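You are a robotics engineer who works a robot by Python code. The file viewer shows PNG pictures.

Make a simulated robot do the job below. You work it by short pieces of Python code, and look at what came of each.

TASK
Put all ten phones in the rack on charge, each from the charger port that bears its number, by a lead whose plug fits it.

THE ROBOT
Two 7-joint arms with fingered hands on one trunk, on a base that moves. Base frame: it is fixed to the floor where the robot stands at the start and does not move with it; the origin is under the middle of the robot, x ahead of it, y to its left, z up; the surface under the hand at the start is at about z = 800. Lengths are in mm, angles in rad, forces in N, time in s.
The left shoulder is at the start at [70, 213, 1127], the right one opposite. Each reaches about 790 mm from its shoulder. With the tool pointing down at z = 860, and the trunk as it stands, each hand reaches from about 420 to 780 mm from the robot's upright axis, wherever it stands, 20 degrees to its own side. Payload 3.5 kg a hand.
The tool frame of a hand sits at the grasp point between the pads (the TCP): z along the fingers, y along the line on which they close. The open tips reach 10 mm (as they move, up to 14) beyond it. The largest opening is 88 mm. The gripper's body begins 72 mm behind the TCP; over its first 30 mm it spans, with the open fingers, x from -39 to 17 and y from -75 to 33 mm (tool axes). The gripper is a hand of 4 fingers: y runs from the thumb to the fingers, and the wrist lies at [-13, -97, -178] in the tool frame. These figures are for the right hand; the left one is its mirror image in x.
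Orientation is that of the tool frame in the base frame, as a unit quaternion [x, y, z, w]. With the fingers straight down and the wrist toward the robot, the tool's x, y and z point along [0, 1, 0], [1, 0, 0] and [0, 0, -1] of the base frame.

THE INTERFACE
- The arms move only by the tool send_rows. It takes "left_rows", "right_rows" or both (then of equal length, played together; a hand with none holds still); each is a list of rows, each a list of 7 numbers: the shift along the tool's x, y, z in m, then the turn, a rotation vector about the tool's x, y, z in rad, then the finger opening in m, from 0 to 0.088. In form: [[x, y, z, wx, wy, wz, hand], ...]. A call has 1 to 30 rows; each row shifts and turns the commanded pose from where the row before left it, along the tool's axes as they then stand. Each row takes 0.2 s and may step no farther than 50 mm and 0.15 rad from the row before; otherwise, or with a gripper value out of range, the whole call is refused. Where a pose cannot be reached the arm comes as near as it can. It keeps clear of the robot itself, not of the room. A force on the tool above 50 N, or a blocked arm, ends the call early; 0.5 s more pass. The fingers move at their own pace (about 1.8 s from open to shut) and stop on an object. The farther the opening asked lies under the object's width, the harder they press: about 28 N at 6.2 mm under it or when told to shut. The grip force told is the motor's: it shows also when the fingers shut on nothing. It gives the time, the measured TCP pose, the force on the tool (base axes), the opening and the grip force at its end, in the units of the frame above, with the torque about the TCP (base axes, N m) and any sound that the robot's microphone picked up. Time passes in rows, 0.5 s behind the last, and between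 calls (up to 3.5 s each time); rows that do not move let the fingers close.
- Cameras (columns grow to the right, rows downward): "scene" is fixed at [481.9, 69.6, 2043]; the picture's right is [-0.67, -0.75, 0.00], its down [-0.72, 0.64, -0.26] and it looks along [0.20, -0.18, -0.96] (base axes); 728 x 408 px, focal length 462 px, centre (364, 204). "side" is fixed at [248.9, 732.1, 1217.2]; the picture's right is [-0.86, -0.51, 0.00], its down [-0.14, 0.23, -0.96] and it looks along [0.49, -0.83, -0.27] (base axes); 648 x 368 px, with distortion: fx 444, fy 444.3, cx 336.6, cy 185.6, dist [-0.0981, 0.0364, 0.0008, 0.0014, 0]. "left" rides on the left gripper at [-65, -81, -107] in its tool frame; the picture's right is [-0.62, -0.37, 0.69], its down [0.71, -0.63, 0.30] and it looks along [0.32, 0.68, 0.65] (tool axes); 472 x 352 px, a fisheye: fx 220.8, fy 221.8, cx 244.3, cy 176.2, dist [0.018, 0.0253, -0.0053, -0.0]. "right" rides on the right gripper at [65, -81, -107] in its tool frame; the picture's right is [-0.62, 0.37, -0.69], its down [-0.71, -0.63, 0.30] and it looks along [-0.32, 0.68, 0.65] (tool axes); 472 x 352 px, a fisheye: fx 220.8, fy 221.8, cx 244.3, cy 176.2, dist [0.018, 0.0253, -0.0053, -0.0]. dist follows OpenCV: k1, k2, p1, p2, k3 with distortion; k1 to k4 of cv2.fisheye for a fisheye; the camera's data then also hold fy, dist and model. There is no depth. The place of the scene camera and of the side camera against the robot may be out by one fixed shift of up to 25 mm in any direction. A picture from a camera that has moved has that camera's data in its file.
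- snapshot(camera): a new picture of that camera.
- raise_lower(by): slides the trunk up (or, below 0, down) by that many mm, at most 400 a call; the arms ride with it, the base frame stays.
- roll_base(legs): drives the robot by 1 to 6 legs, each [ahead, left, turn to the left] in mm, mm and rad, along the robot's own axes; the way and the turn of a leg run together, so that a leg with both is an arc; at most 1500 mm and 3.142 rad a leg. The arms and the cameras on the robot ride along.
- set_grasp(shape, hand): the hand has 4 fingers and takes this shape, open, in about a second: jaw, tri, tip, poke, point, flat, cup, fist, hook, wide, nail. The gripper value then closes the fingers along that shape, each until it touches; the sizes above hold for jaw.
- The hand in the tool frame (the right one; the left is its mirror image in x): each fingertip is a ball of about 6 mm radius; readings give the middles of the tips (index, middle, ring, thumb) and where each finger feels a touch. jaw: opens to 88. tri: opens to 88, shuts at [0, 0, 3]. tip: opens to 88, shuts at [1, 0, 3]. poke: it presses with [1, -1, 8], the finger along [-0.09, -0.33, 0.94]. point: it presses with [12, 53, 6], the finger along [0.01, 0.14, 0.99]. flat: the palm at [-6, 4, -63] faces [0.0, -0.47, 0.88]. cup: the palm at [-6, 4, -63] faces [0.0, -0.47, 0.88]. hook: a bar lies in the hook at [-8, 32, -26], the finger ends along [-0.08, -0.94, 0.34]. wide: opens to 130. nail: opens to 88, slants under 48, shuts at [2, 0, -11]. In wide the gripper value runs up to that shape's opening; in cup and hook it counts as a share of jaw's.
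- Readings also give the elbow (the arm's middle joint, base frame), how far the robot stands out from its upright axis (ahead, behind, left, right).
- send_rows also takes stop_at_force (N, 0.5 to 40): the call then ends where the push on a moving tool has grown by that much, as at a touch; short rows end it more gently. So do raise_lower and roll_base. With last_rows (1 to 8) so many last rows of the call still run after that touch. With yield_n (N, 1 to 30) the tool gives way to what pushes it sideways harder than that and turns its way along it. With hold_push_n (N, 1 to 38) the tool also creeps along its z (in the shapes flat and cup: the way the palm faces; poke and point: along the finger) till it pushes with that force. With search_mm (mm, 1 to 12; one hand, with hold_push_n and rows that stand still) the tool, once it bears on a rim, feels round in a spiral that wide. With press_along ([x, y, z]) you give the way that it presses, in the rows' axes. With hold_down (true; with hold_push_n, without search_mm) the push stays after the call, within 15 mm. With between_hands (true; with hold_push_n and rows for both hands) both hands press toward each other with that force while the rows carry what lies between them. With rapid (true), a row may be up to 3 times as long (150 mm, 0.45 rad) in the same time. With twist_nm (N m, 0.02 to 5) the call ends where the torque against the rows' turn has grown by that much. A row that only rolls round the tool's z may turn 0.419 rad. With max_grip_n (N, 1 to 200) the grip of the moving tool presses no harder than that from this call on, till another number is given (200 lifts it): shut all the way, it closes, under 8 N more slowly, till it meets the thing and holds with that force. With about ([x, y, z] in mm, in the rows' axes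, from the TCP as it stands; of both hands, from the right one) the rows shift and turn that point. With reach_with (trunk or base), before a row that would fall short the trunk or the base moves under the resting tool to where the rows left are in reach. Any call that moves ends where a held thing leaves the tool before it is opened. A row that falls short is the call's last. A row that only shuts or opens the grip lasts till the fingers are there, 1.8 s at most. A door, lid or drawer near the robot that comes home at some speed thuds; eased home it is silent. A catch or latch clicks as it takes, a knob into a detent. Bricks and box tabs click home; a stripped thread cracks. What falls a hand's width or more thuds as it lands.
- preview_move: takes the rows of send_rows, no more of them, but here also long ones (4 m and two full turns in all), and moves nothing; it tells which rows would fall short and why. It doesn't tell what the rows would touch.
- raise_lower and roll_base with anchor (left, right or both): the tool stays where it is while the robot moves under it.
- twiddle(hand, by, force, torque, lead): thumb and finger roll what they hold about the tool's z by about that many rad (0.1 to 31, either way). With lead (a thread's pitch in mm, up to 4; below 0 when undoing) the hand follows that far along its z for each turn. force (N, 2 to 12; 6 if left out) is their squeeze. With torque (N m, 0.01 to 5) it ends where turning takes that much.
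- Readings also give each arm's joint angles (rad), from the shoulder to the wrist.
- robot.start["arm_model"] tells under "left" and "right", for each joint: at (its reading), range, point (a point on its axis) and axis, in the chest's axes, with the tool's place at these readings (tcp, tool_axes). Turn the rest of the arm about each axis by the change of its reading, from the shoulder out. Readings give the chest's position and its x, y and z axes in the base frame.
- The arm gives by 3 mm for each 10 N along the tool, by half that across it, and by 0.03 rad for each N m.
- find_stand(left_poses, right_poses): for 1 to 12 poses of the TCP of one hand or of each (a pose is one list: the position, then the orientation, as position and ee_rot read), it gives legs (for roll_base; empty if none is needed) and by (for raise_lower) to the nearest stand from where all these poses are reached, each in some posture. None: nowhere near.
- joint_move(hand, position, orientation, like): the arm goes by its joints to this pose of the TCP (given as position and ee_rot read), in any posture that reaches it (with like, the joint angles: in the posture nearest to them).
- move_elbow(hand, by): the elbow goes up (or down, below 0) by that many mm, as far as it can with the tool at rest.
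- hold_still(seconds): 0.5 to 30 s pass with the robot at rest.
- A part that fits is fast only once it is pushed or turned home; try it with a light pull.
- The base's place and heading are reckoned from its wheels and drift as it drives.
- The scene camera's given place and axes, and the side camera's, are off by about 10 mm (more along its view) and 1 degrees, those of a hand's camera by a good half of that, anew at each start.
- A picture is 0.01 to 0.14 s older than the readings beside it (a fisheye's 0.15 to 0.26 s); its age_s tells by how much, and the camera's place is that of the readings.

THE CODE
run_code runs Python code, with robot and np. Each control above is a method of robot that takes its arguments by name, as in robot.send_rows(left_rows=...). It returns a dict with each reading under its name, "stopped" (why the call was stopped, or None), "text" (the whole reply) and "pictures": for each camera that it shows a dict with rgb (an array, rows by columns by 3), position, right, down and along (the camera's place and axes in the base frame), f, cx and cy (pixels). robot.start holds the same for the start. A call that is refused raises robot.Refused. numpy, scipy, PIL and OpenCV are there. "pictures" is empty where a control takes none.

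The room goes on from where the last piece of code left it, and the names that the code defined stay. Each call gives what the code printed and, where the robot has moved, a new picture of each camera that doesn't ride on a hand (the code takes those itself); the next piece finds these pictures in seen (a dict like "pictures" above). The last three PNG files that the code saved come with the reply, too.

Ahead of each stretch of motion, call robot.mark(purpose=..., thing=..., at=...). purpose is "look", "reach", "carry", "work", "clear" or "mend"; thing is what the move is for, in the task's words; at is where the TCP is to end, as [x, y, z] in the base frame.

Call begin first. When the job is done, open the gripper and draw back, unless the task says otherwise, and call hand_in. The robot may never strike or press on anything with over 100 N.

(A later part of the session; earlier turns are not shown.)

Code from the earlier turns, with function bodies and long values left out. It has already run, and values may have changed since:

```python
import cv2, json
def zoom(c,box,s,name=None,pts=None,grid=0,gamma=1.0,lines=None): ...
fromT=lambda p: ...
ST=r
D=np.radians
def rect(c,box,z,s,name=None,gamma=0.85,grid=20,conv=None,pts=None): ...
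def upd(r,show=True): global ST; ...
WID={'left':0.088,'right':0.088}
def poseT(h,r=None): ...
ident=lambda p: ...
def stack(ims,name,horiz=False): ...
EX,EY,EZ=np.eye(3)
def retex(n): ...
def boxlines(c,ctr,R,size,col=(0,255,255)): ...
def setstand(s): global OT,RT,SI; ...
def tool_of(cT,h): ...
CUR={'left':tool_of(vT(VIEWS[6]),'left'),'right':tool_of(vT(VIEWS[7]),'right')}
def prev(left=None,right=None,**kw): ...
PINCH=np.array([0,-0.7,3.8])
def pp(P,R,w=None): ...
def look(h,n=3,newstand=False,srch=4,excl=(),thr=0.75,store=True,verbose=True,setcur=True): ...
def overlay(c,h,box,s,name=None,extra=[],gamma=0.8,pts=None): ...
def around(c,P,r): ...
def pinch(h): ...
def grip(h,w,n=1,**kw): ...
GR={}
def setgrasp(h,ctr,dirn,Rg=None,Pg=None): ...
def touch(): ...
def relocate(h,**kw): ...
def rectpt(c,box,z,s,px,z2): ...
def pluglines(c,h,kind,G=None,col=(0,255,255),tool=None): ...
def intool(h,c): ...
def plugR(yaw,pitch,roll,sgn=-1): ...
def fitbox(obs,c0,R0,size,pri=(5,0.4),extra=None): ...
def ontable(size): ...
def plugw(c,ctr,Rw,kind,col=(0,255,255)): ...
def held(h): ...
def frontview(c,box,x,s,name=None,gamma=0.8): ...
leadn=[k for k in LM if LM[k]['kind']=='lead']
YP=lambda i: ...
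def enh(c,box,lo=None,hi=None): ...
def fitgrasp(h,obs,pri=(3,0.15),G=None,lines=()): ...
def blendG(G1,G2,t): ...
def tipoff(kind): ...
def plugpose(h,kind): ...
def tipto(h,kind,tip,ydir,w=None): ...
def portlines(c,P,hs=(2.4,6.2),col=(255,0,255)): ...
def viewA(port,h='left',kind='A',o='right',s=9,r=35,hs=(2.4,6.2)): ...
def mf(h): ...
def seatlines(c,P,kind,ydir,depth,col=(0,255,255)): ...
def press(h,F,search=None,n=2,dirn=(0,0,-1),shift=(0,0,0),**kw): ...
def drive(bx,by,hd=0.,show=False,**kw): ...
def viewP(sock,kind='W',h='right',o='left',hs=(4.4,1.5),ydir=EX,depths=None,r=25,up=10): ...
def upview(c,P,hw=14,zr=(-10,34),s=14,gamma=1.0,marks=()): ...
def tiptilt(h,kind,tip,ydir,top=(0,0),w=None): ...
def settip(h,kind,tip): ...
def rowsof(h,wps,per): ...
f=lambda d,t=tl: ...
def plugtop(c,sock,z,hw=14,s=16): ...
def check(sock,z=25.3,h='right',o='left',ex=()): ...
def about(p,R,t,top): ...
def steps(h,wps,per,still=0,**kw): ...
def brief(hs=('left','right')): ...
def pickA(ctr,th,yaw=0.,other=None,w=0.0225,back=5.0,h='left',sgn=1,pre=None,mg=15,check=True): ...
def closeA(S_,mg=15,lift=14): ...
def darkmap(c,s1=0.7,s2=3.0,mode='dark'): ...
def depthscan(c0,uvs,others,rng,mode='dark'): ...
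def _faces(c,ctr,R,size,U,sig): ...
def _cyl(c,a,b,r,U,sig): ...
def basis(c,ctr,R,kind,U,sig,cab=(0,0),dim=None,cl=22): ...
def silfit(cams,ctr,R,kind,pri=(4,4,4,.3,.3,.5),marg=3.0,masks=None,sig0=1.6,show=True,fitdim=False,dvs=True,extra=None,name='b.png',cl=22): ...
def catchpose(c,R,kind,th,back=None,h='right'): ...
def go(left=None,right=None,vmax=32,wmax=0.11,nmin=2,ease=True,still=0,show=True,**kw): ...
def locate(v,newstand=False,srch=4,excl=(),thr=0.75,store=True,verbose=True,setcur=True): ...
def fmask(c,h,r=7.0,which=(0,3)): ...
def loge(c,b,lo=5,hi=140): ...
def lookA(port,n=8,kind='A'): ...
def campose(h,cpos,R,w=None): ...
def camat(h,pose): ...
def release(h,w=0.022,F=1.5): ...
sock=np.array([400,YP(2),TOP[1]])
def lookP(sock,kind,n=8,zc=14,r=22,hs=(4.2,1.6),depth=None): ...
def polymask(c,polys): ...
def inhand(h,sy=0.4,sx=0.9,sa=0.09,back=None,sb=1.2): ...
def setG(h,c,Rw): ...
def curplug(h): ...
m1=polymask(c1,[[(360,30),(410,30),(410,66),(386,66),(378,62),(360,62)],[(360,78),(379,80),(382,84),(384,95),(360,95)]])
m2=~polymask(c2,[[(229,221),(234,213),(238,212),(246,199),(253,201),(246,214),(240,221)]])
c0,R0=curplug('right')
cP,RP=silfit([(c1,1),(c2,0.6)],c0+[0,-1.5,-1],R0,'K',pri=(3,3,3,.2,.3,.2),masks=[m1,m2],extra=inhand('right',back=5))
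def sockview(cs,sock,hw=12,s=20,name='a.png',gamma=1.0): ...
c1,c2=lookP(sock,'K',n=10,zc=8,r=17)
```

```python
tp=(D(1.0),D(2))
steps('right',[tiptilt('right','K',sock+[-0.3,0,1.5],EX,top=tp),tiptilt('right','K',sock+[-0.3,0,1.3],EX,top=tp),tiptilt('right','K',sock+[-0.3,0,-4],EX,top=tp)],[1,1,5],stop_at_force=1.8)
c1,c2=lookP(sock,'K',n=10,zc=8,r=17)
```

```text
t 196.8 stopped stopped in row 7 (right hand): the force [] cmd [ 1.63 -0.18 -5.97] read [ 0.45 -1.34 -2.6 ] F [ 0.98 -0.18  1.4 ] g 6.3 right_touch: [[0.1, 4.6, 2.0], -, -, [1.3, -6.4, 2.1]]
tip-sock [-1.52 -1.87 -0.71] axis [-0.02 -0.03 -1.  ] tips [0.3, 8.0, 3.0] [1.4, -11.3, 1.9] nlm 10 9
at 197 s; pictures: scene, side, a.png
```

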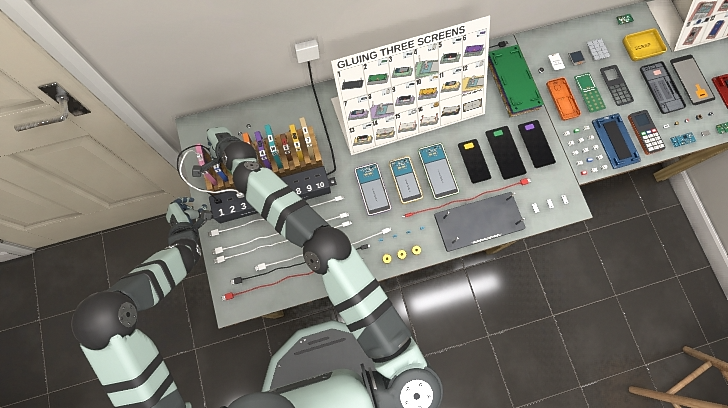

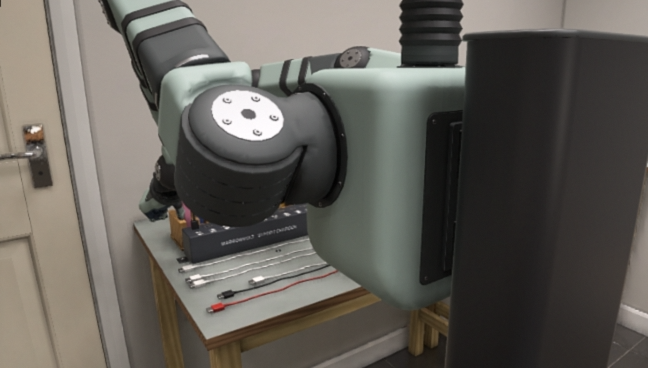

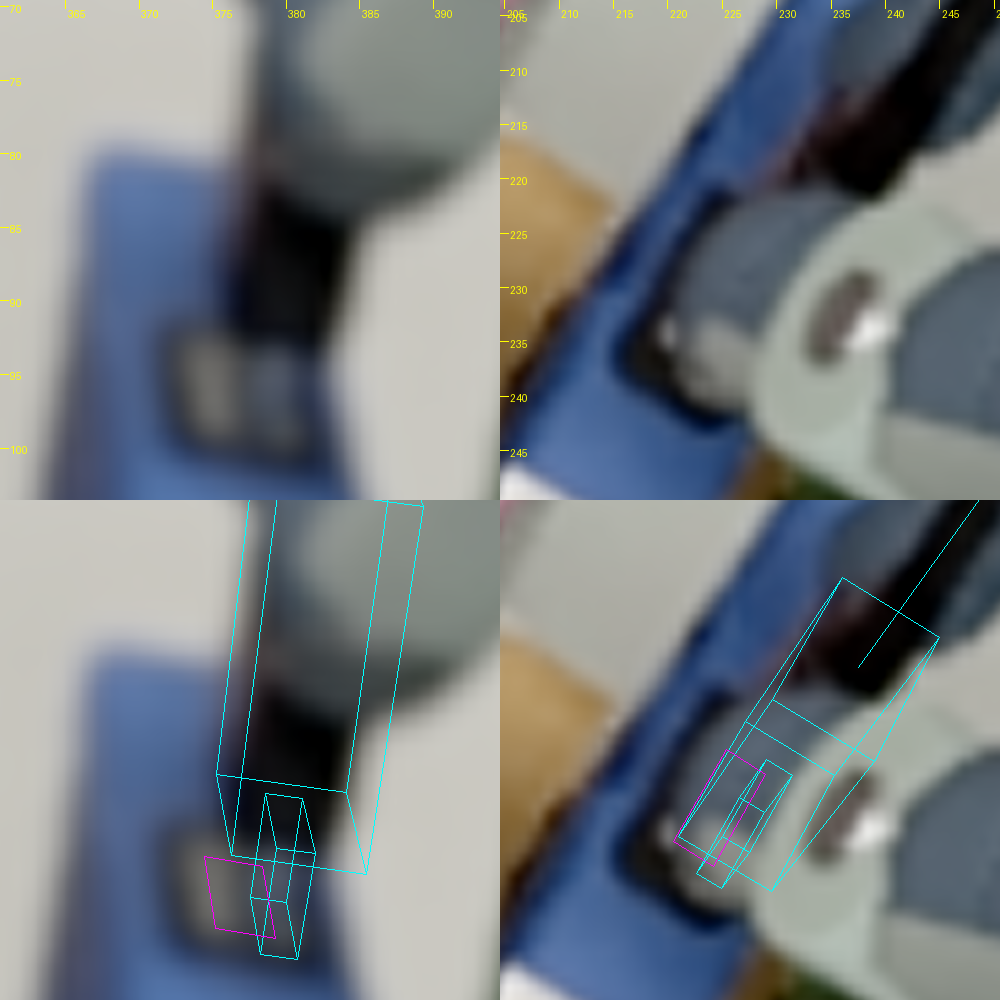

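```python
p,R=CUR['right']
steps('right',[(p+[0.3,0.3,1.8],R),(p+[1.2,1.6,1.8],R)],[1,1])
c1,c2=lookP(sock,'K',n=8,zc=8,r=17)
```

```text
t 198.2 stopped None [] cmd [1.2 1.6 1.8] read [1.16 2.37 2.4 ] F [-0.18  0.36 -0.3 ] g 6.1 right_touch: [[0.7, 4.7, 3.8], -, -, [1.0, -6.6, 2.1]]
tip-sock [-0.87 -0.02  0.84] axis [-0.02 -0.03 -1.  ] tips [0.3, 8.0, 3.0] [-0.2, -10.7, 2.0] nlm 10 9
at 198 s; pictures: scene, side, a.png
```

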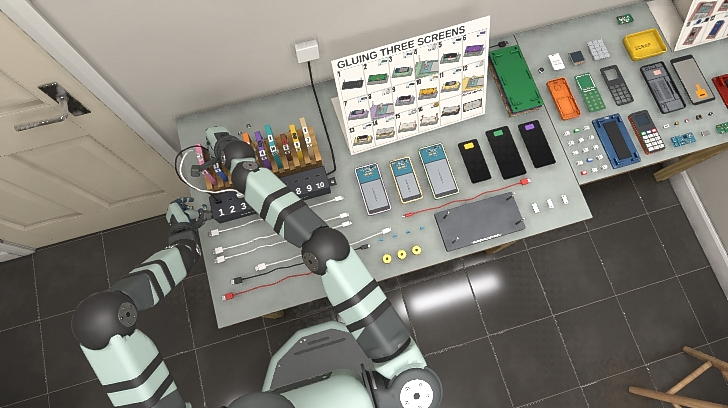

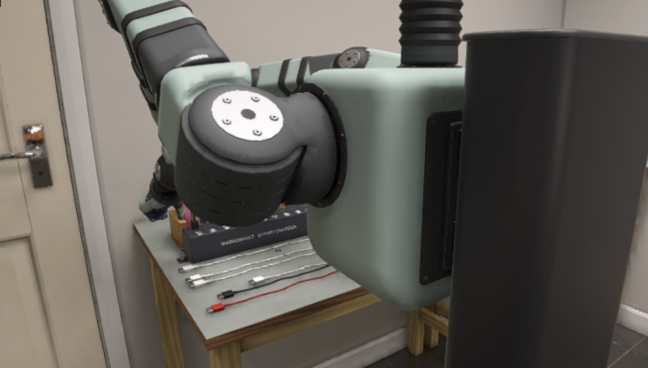

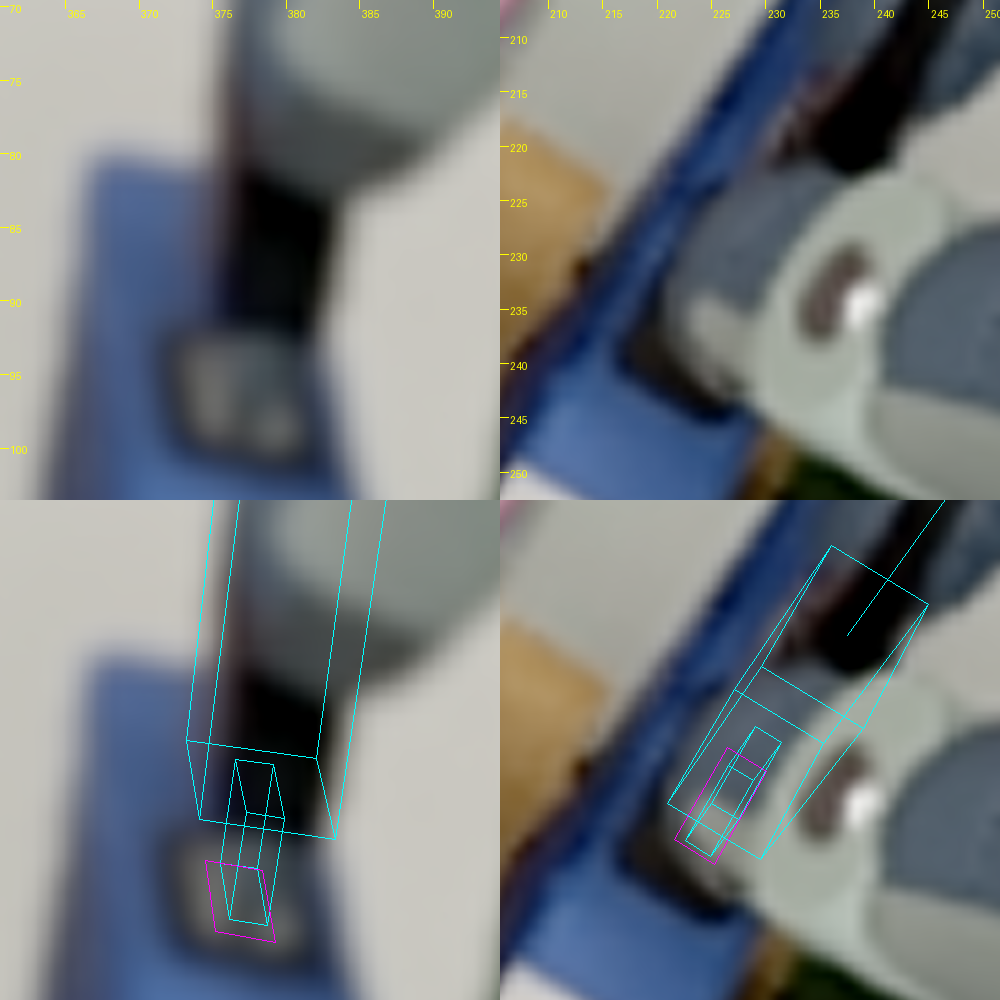

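```python
r=press('right',2.5,search=2.5,n=2);print([l for l in r['text'].split('\n') if 'search' in l or 'felt' in l])
c1,c2=lookP(sock,'K',n=8,zc=8,r=17)
```

```text
t 215.5 stopped: None ['the right tool went since the first touch: [2.7, 1.5, -0.9]']
  right T [ 404.  -107.8  975. ] F [ 0.1 -0.   1.2] w 7.2 g 5.8 q [ 1.84 -0.26  0.68  0.56  0.41 -0.44 -0.04]  [[0.6, 6.3, 2.6], -, -, [-0.3, -4.7, 2.7]]
moved [ 3.22  1.61 -1.4 ] meanF [ 0.14 -0.03  1.24] right_touch: [[0.6, 6.3, 2.6], -, -, [-0.3, -4.7, 2.7]]
[]
tip-sock [ 1.44  2.01 -0.88] axis [-0.02 -0.03 -1.  ] tips [0.8, 8.8, 3.8] [0.4, -10.0, 1.8] nlm 9 9
at 216 s; pictures: scene, side, a.png
```

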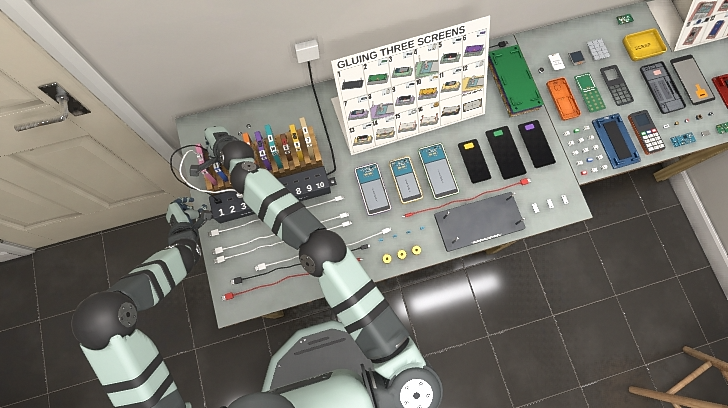

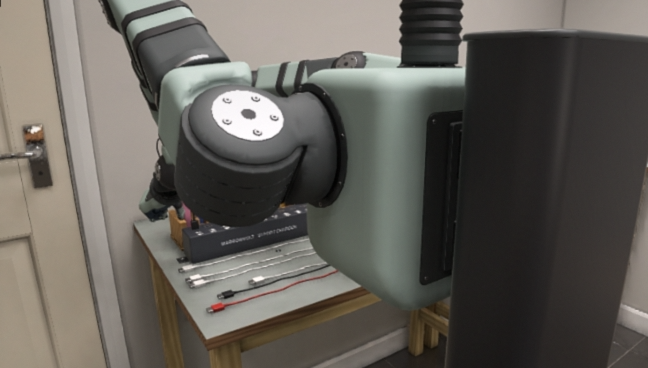

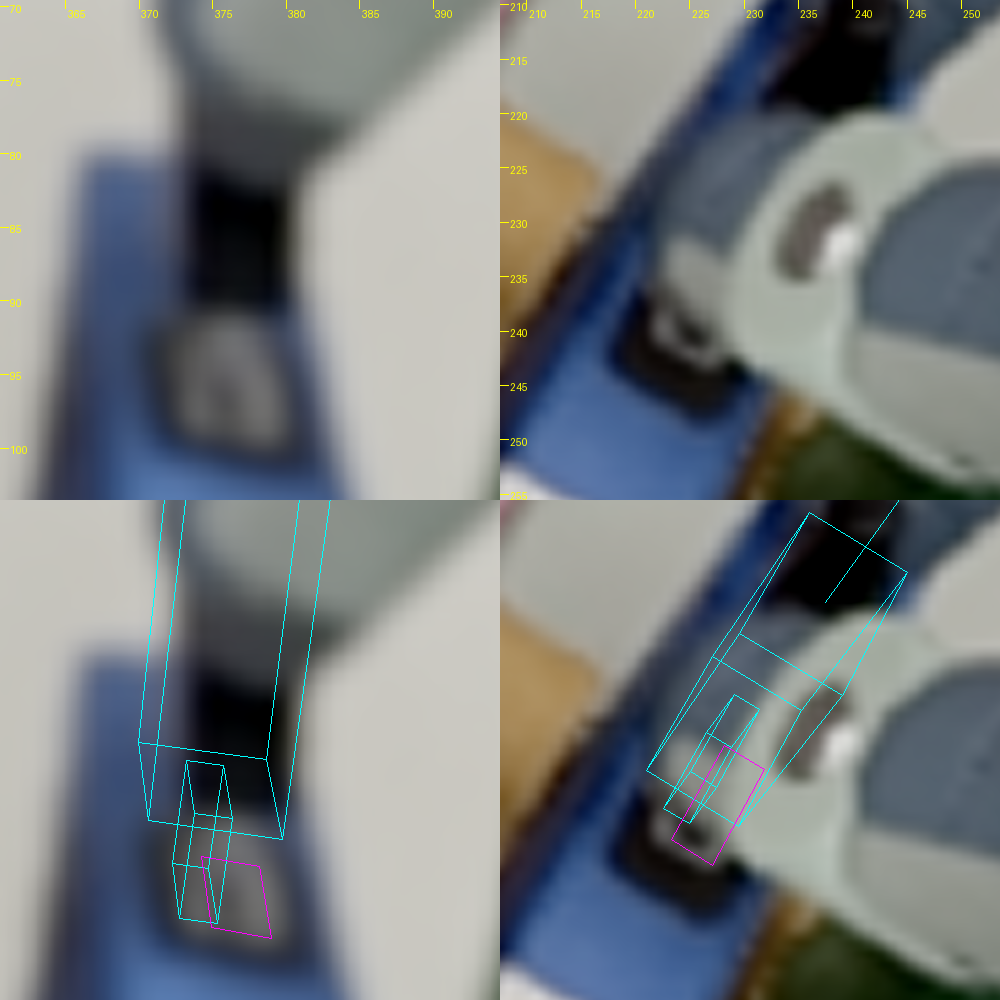

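```python
def slide(h,F,d,n=4,still=3,dirn=(0,0,-1),Rn=None,about=None,**kw):
    "push down with F while shifting by d (and turning to Rn about the pinch)"
    p,R=CUR[h];Rn=R if Rn is None else Rn;pe=pinch(h)+np.array(d,float)-Rn@PINCH
    rows,_=rowsof(h,[(pe,Rn)],[n]);rows+=[[0,0,0,0,0,0,WID[h]]]*still;p0=poseT(h)[0]
    r=robot.send_rows(**{h+'_rows':rows},hold_push_n=F,press_along=(R.T@np.array(dirn,float)).tolist(),**kw);upd(r,False);brief([h])
    dp=poseT(h)[0]-p0;CUR[h]=(p+dp,Rn);print('moved',dp,'meanF',mf(h));return r
r=slide('right',3,(-3.0,-0.5,0),n=5,still=4)
c1,c2=lookP(sock,'K',n=8,zc=8,r=17)
```

```text
t 217.5 stopped: None []
  right T [ 401.1 -107.5  973.5] F [0.4 0.2 3.3] w 7.4 g 6.0 q [ 1.86 -0.24  0.69  0.61  0.41 -0.41 -0.04]  [[0.7, 6.4, 4.0], -, -, [-0.2, -5.4, 1.9]]
moved [-2.91  0.22 -1.5 ] meanF [0.35 0.23 3.33]
tip-sock [-1.13  1.59 -1.13] axis [-0.02 -0.03 -1.  ] tips [0.8, 8.8, 3.8] [0.4, -10.0, 1.8] nlm 9 9
at 218 s; pictures: scene, side, a.png
```

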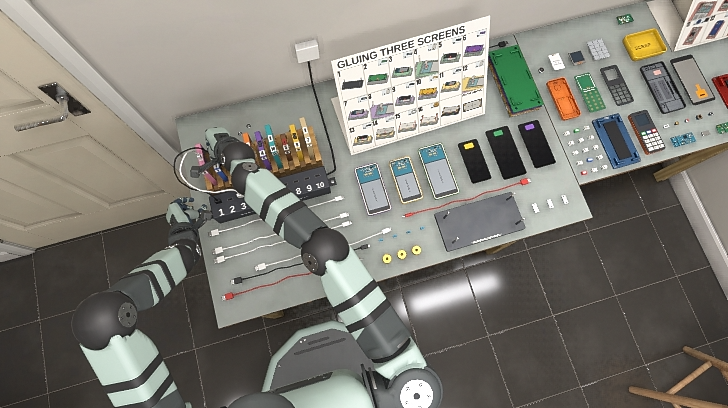

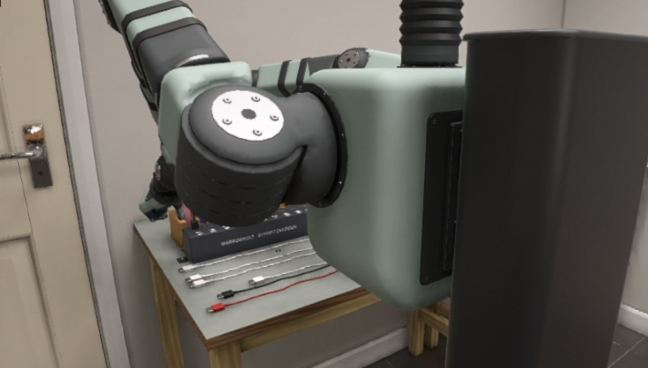

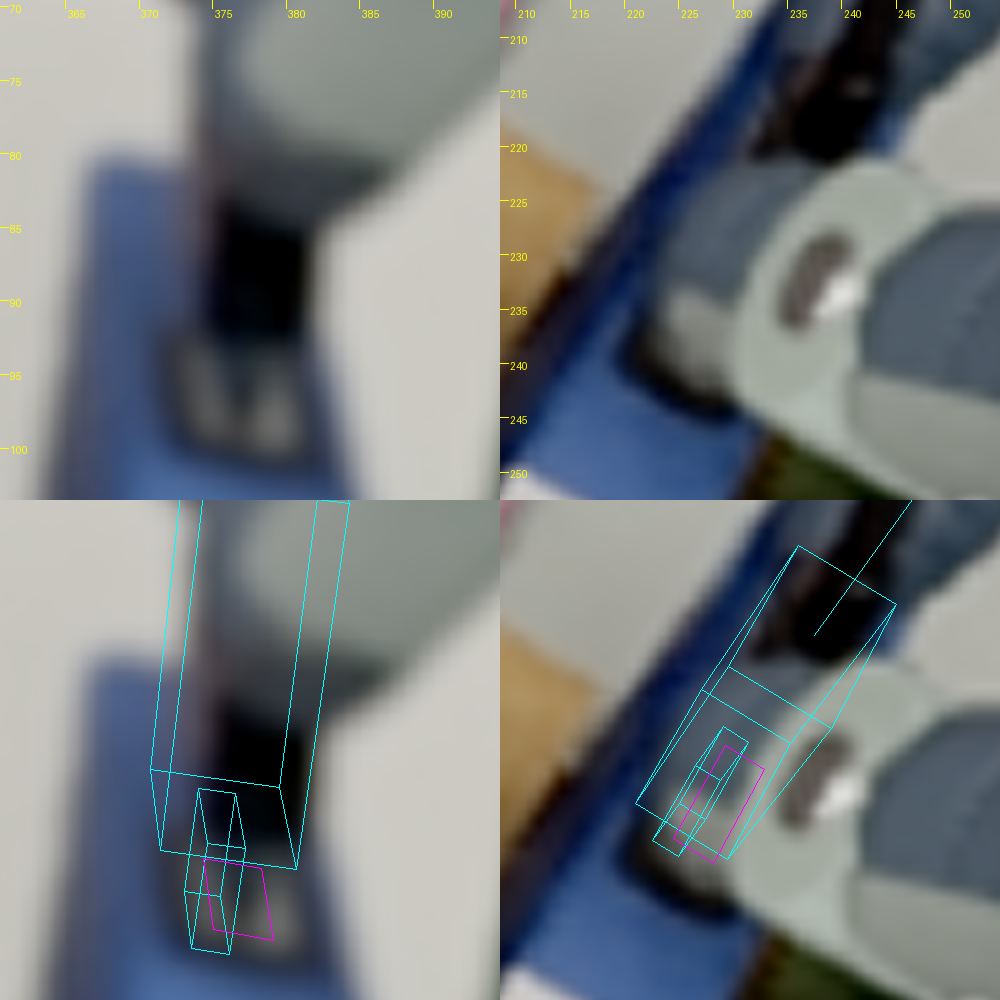

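```python
r=slide('right',3,(0,-2.0,0),n=3,still=2)
r=press('right',3,n=6,max_grip_n=16);print(ST['right_fingertips'])
c1,c2=lookP(sock,'K',n=12,zc=8,r=17)
```

```text
t 218.9 stopped: None []
  right T [ 400.7 -111.3  972.4] F [ 0.5 -0.3  3. ] w 7.4 g 6.2 q [ 1.86 -0.23  0.7   0.63  0.41 -0.4  -0.04]  [[-0.1, 6.0, 3.7], -, -, [-0.4, -5.0, 2.4]]
moved [-0.44 -3.8  -1.1 ] meanF [ 0.53 -0.32  2.98]
t 220.2 stopped: None []
  right T [ 400.6 -110.3  972.9] F [0.8 0.1 2.8] w 7.1 g 15.9 q [ 1.86 -0.23  0.7   0.63  0.41 -0.4  -0.04]  [[1.6, 5.1, 3.5], -, -, [-0.1, -5.7, 3.0]]
moved [-0.09  1.07  0.5 ] meanF [0.82 0.13 2.77] right_touch: [[1.6, 5.1, 3.5], -, -, [-0.1, -5.7, 3.0]]
[[1.6, 7.6, 2.7], [-7.1, -2.2, -48.9], [-21.2, -3.7, -54.9], [-0.4, -8.9, 1.9]]
tip-sock [-1.32 -0.48 -1.55] axis [-0.02 -0.03 -1.  ] tips [1.6, 7.6, 2.7] [-0.4, -8.9, 1.9] nlm 10 9
at 220 s; pictures: scene, side, a.png
```

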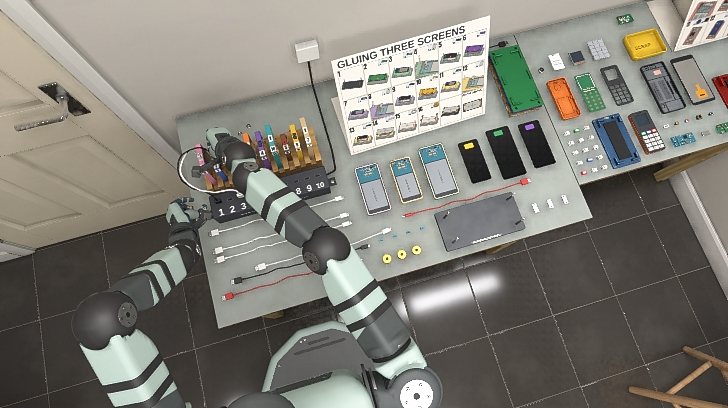

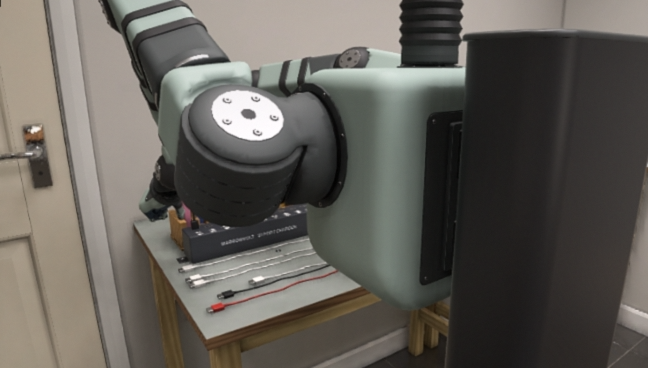

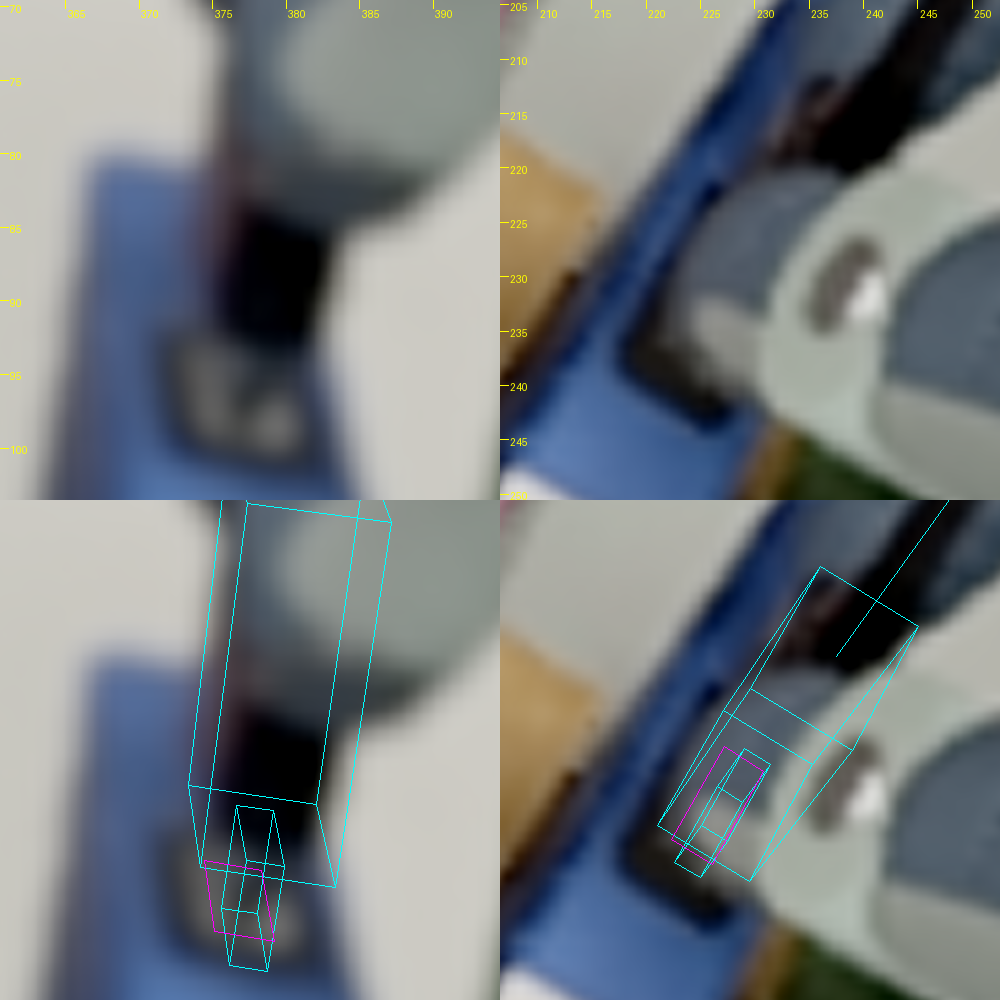

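```python
r=press('right',9,n=8,max_grip_n=28);print(ST['right_fingertips'])
c1,c2=lookP(sock,'K',n=10,zc=8,r=17)
```

```text
t 222.0 stopped: None []
  right T [ 402.9 -111.5  973.1] F [0.7 0.4 6.9] w 5.3 g 28.8 q [ 1.85 -0.23  0.7   0.62  0.41 -0.4  -0.04]  [[1.0, 5.7, 3.5], -, -, [1.3, -5.4, 2.1]]
moved [ 2.28 -1.21  0.2 ] meanF [0.69 0.41 6.91] right_touch: [[1.0, 5.7, 3.5], -, -, [1.3, -5.4, 2.1]]
[[1.6, 7.6, 2.7], [-7.1, -2.2, -48.9], [-21.2, -3.7, -54.9], [0.9, -8.1, 1.5]]
tip-sock [-0.87 -0.38 -2.7 ] axis [-0.02 -0.03 -1.  ] tips [1.6, 7.6, 2.7] [0.9, -8.1, 1.5] nlm 9 8
at 222 s; pictures: scene, side, a.png
```

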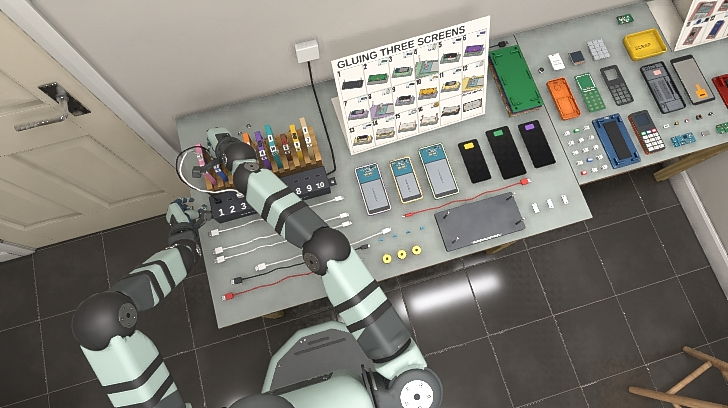

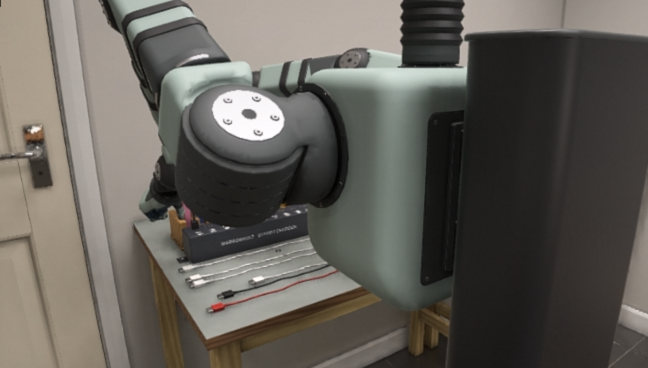

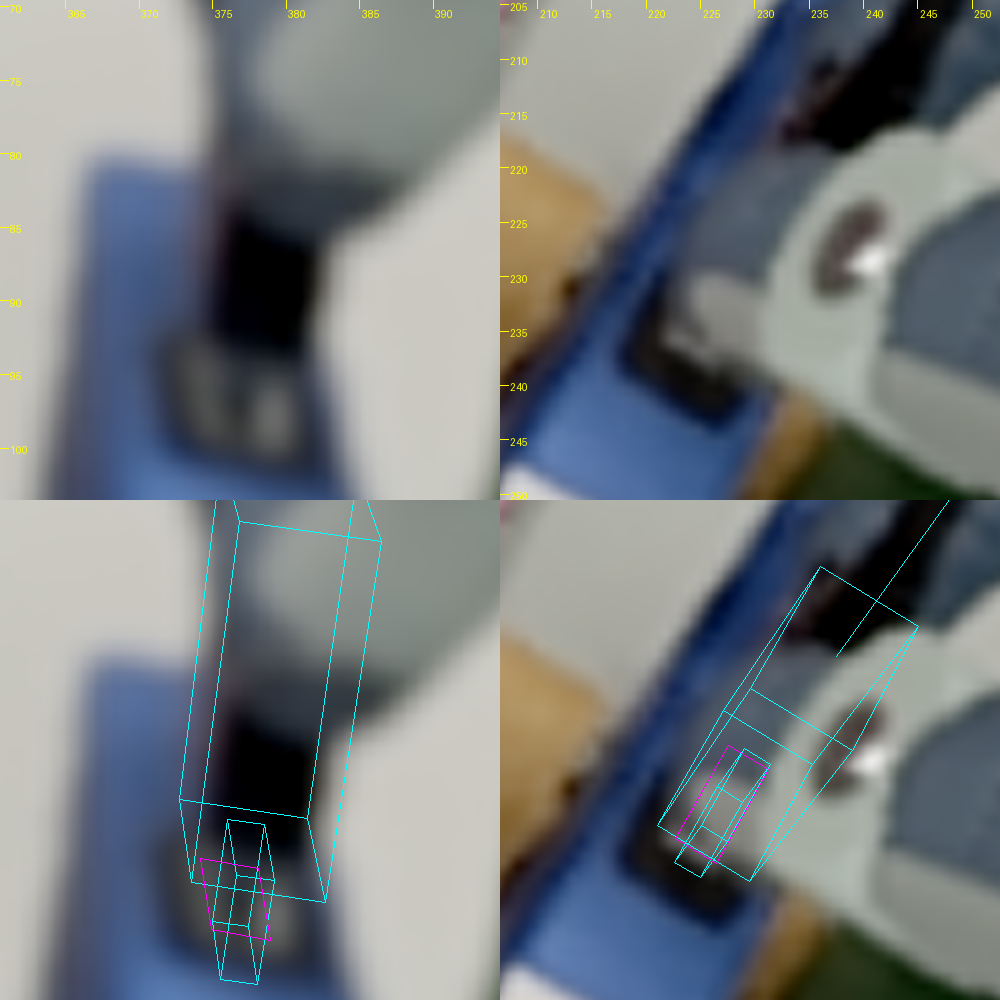

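```python
c1=look('left',16,excl=leadn,verbose=False,store=False);c2=look('right',16,excl=leadn,verbose=False,store=False)
ims=[]
for c in (c1,c2):
    e=loge(c,0,16,170);ims.append(rect(e,(sock[0]-11,sock[0]+11,sock[1]-8,sock[1]+8),sock[2],28,conv=ident,grid=2,gamma=1.2,pts=[sock]))
ims.append(upview(loge(c1,0,10,250),sock+[-3.5,0,0],hw=9,zr=(-5,17),s=28)[0])
stack(ims,'a.png',True);print(c2['position']-sock,c1['position']-sock)
```

```text
[-82.88  12.56 140.42] [-165.44   25.96   78.64]
at 222 s; pictures: a.png
```

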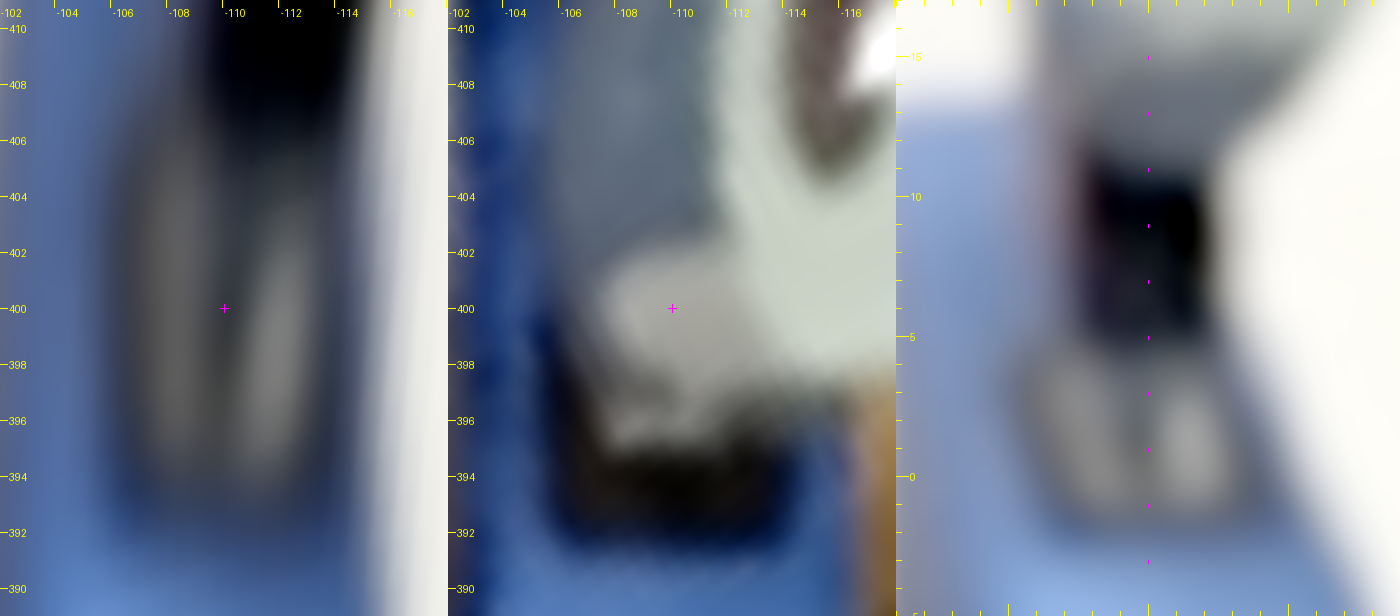

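```python
r=press('right',15,n=8,max_grip_n=30);print(ST['right_fingertips'])
c1,c2=lookP(sock,'K',n=10,zc=8,r=17)
```

```text
t 223.9 stopped: None ['heard: snap']
  right T [ 401.3 -110.2  965.6] F [ 0.9 -0.5 11.4] w 5.4 g 27.9 q [ 1.84 -0.23  0.69  0.62  0.4  -0.38 -0.04]  [[0.7, 5.5, 3.0], -, -, [2.4, -3.8, 1.8]]
moved [-1.52  1.25 -7.5 ] meanF [ 0.87 -0.48 11.36] right_touch: [[0.7, 5.5, 3.0], -, -, [2.4, -3.8, 1.8]]
[[0.8, 9.4, 3.1], [-7.1, -2.2, -48.9], [-21.2, -3.7, -54.9], [3.5, -8.7, 0.6]]
tip-sock [-0.57 -1.56 -8.83] axis [-0.01 -0.03 -1.  ] tips [0.8, 9.4, 3.1] [3.5, -8.7, 0.6] nlm 9 9
at 224 s; pictures: scene, side, a.png
```

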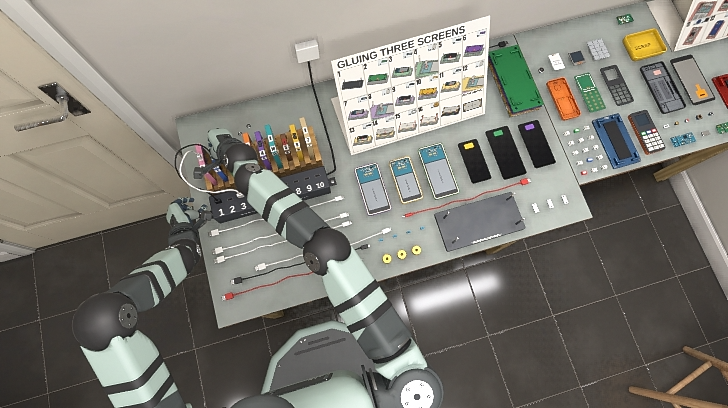

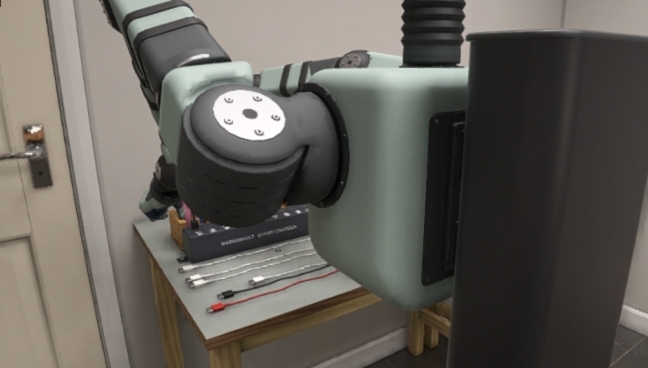

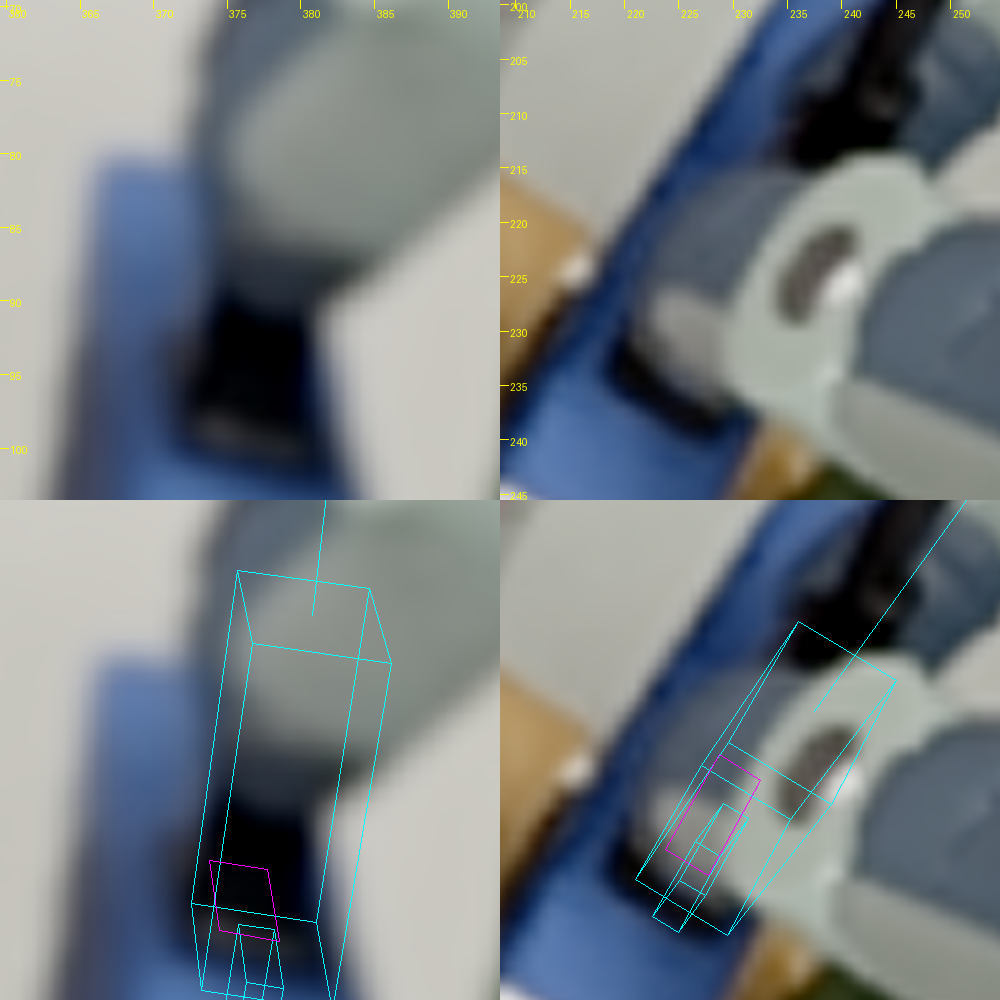

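```python
r=press('right',15,n=3,shift=(0,1.0,0),max_grip_n=30)
c1=look('left',8,excl=leadn,verbose=False,store=False);im1=upview(loge(c1,0,10,250),sock+[-5,0,0],hw=11,zr=(-5,25),s=20)[0]
release('right',0.022)
p,R=CUR['right']
go(right=[(p-18*R[:,2]-3*R[:,0],R),(p-50*R[:,2]-14*R[:,0]+[-10,0,0],R)],vmax=20)
c1=look('left',8,excl=leadn,verbose=False,store=False);c2=look('right',6,excl=leadn,verbose=True,store=False)
b=around(c2,sock+[0,0,10],25)
stack([im1,upview(loge(c1,0,10,250),sock+[-5,0,0],hw=11,zr=(-5,25),s=20)[0],zoom(loge(c2,0,10,250),b,12,lines=seatlines(c2,sock,'K',EX,5.0),gamma=1.2)],'a.png',True)
stack([zoom(c1,(0,0,472,352),1.6,grid=50),zoom(c2,(0,0,472,352),1.6,grid=50)],'c.png',True)
```

```text
t 224.8 stopped: None []
  right T [ 401.4 -109.6  965.6] F [-0.5 -1.  14.6] w 5.8 g 28.1 q [ 1.83 -0.24  0.69  0.6   0.39 -0.39 -0.05]  [[1.3, 6.2, 4.1], -, -, [2.2, -5.1, 2.8]]
moved [0.04 0.58 0.  ] meanF [-0.54 -0.97 14.59] right_touch: [[1.3, 6.2, 4.1], -, -, [2.2, -5.1, 2.8]]
t 226.3 stopped: None []
  right T [ 400.7 -109.2  967.5] F [ 0.6 -0.4  6.9] w 6.0 g 12.3 q [ 1.85 -0.24  0.69  0.61  0.4  -0.41 -0.04]  [[1.8, 5.8, 3.7], -, -, [-1.2, -5.5, 2.0]]
moved [-0.67  0.45  1.9 ] meanF [ 0.63 -0.45  6.9 ] right_touch: [[1.8, 5.8, 3.7], -, -, [-1.2, -5.5, 2.0]]
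t 227.9 stopped: None []
  right T [ 400.2 -108.8  966.9] F [ 0.3 -0.3  1. ] w 24.7 g 0.1 q [ 1.85 -0.24  0.69  0.61  0.4  -0.4  -0.04] 
t 230.0 stopped: None []
  right T [ 391.1 -141.2 1007.4] F [ 0.  -0.3 -0.4] w 24.7 g 0.1 q [ 2.   -0.1   0.74  0.86  0.42 -0.36 -0.04] 
right n 13 inl 12 med 0.29 dv [-3.29 -3.23 -0.11] [-0.37 -5.38 -4.09] sd [0.38 0.36 0.41]
  pinch at [ 388.74 -141.81 1002.61] was [ 388.81 -143.09 1002.56] dR [-2.07  4.92  6.07]
at 230 s; pictures: scene, side, a.png, c.png
```

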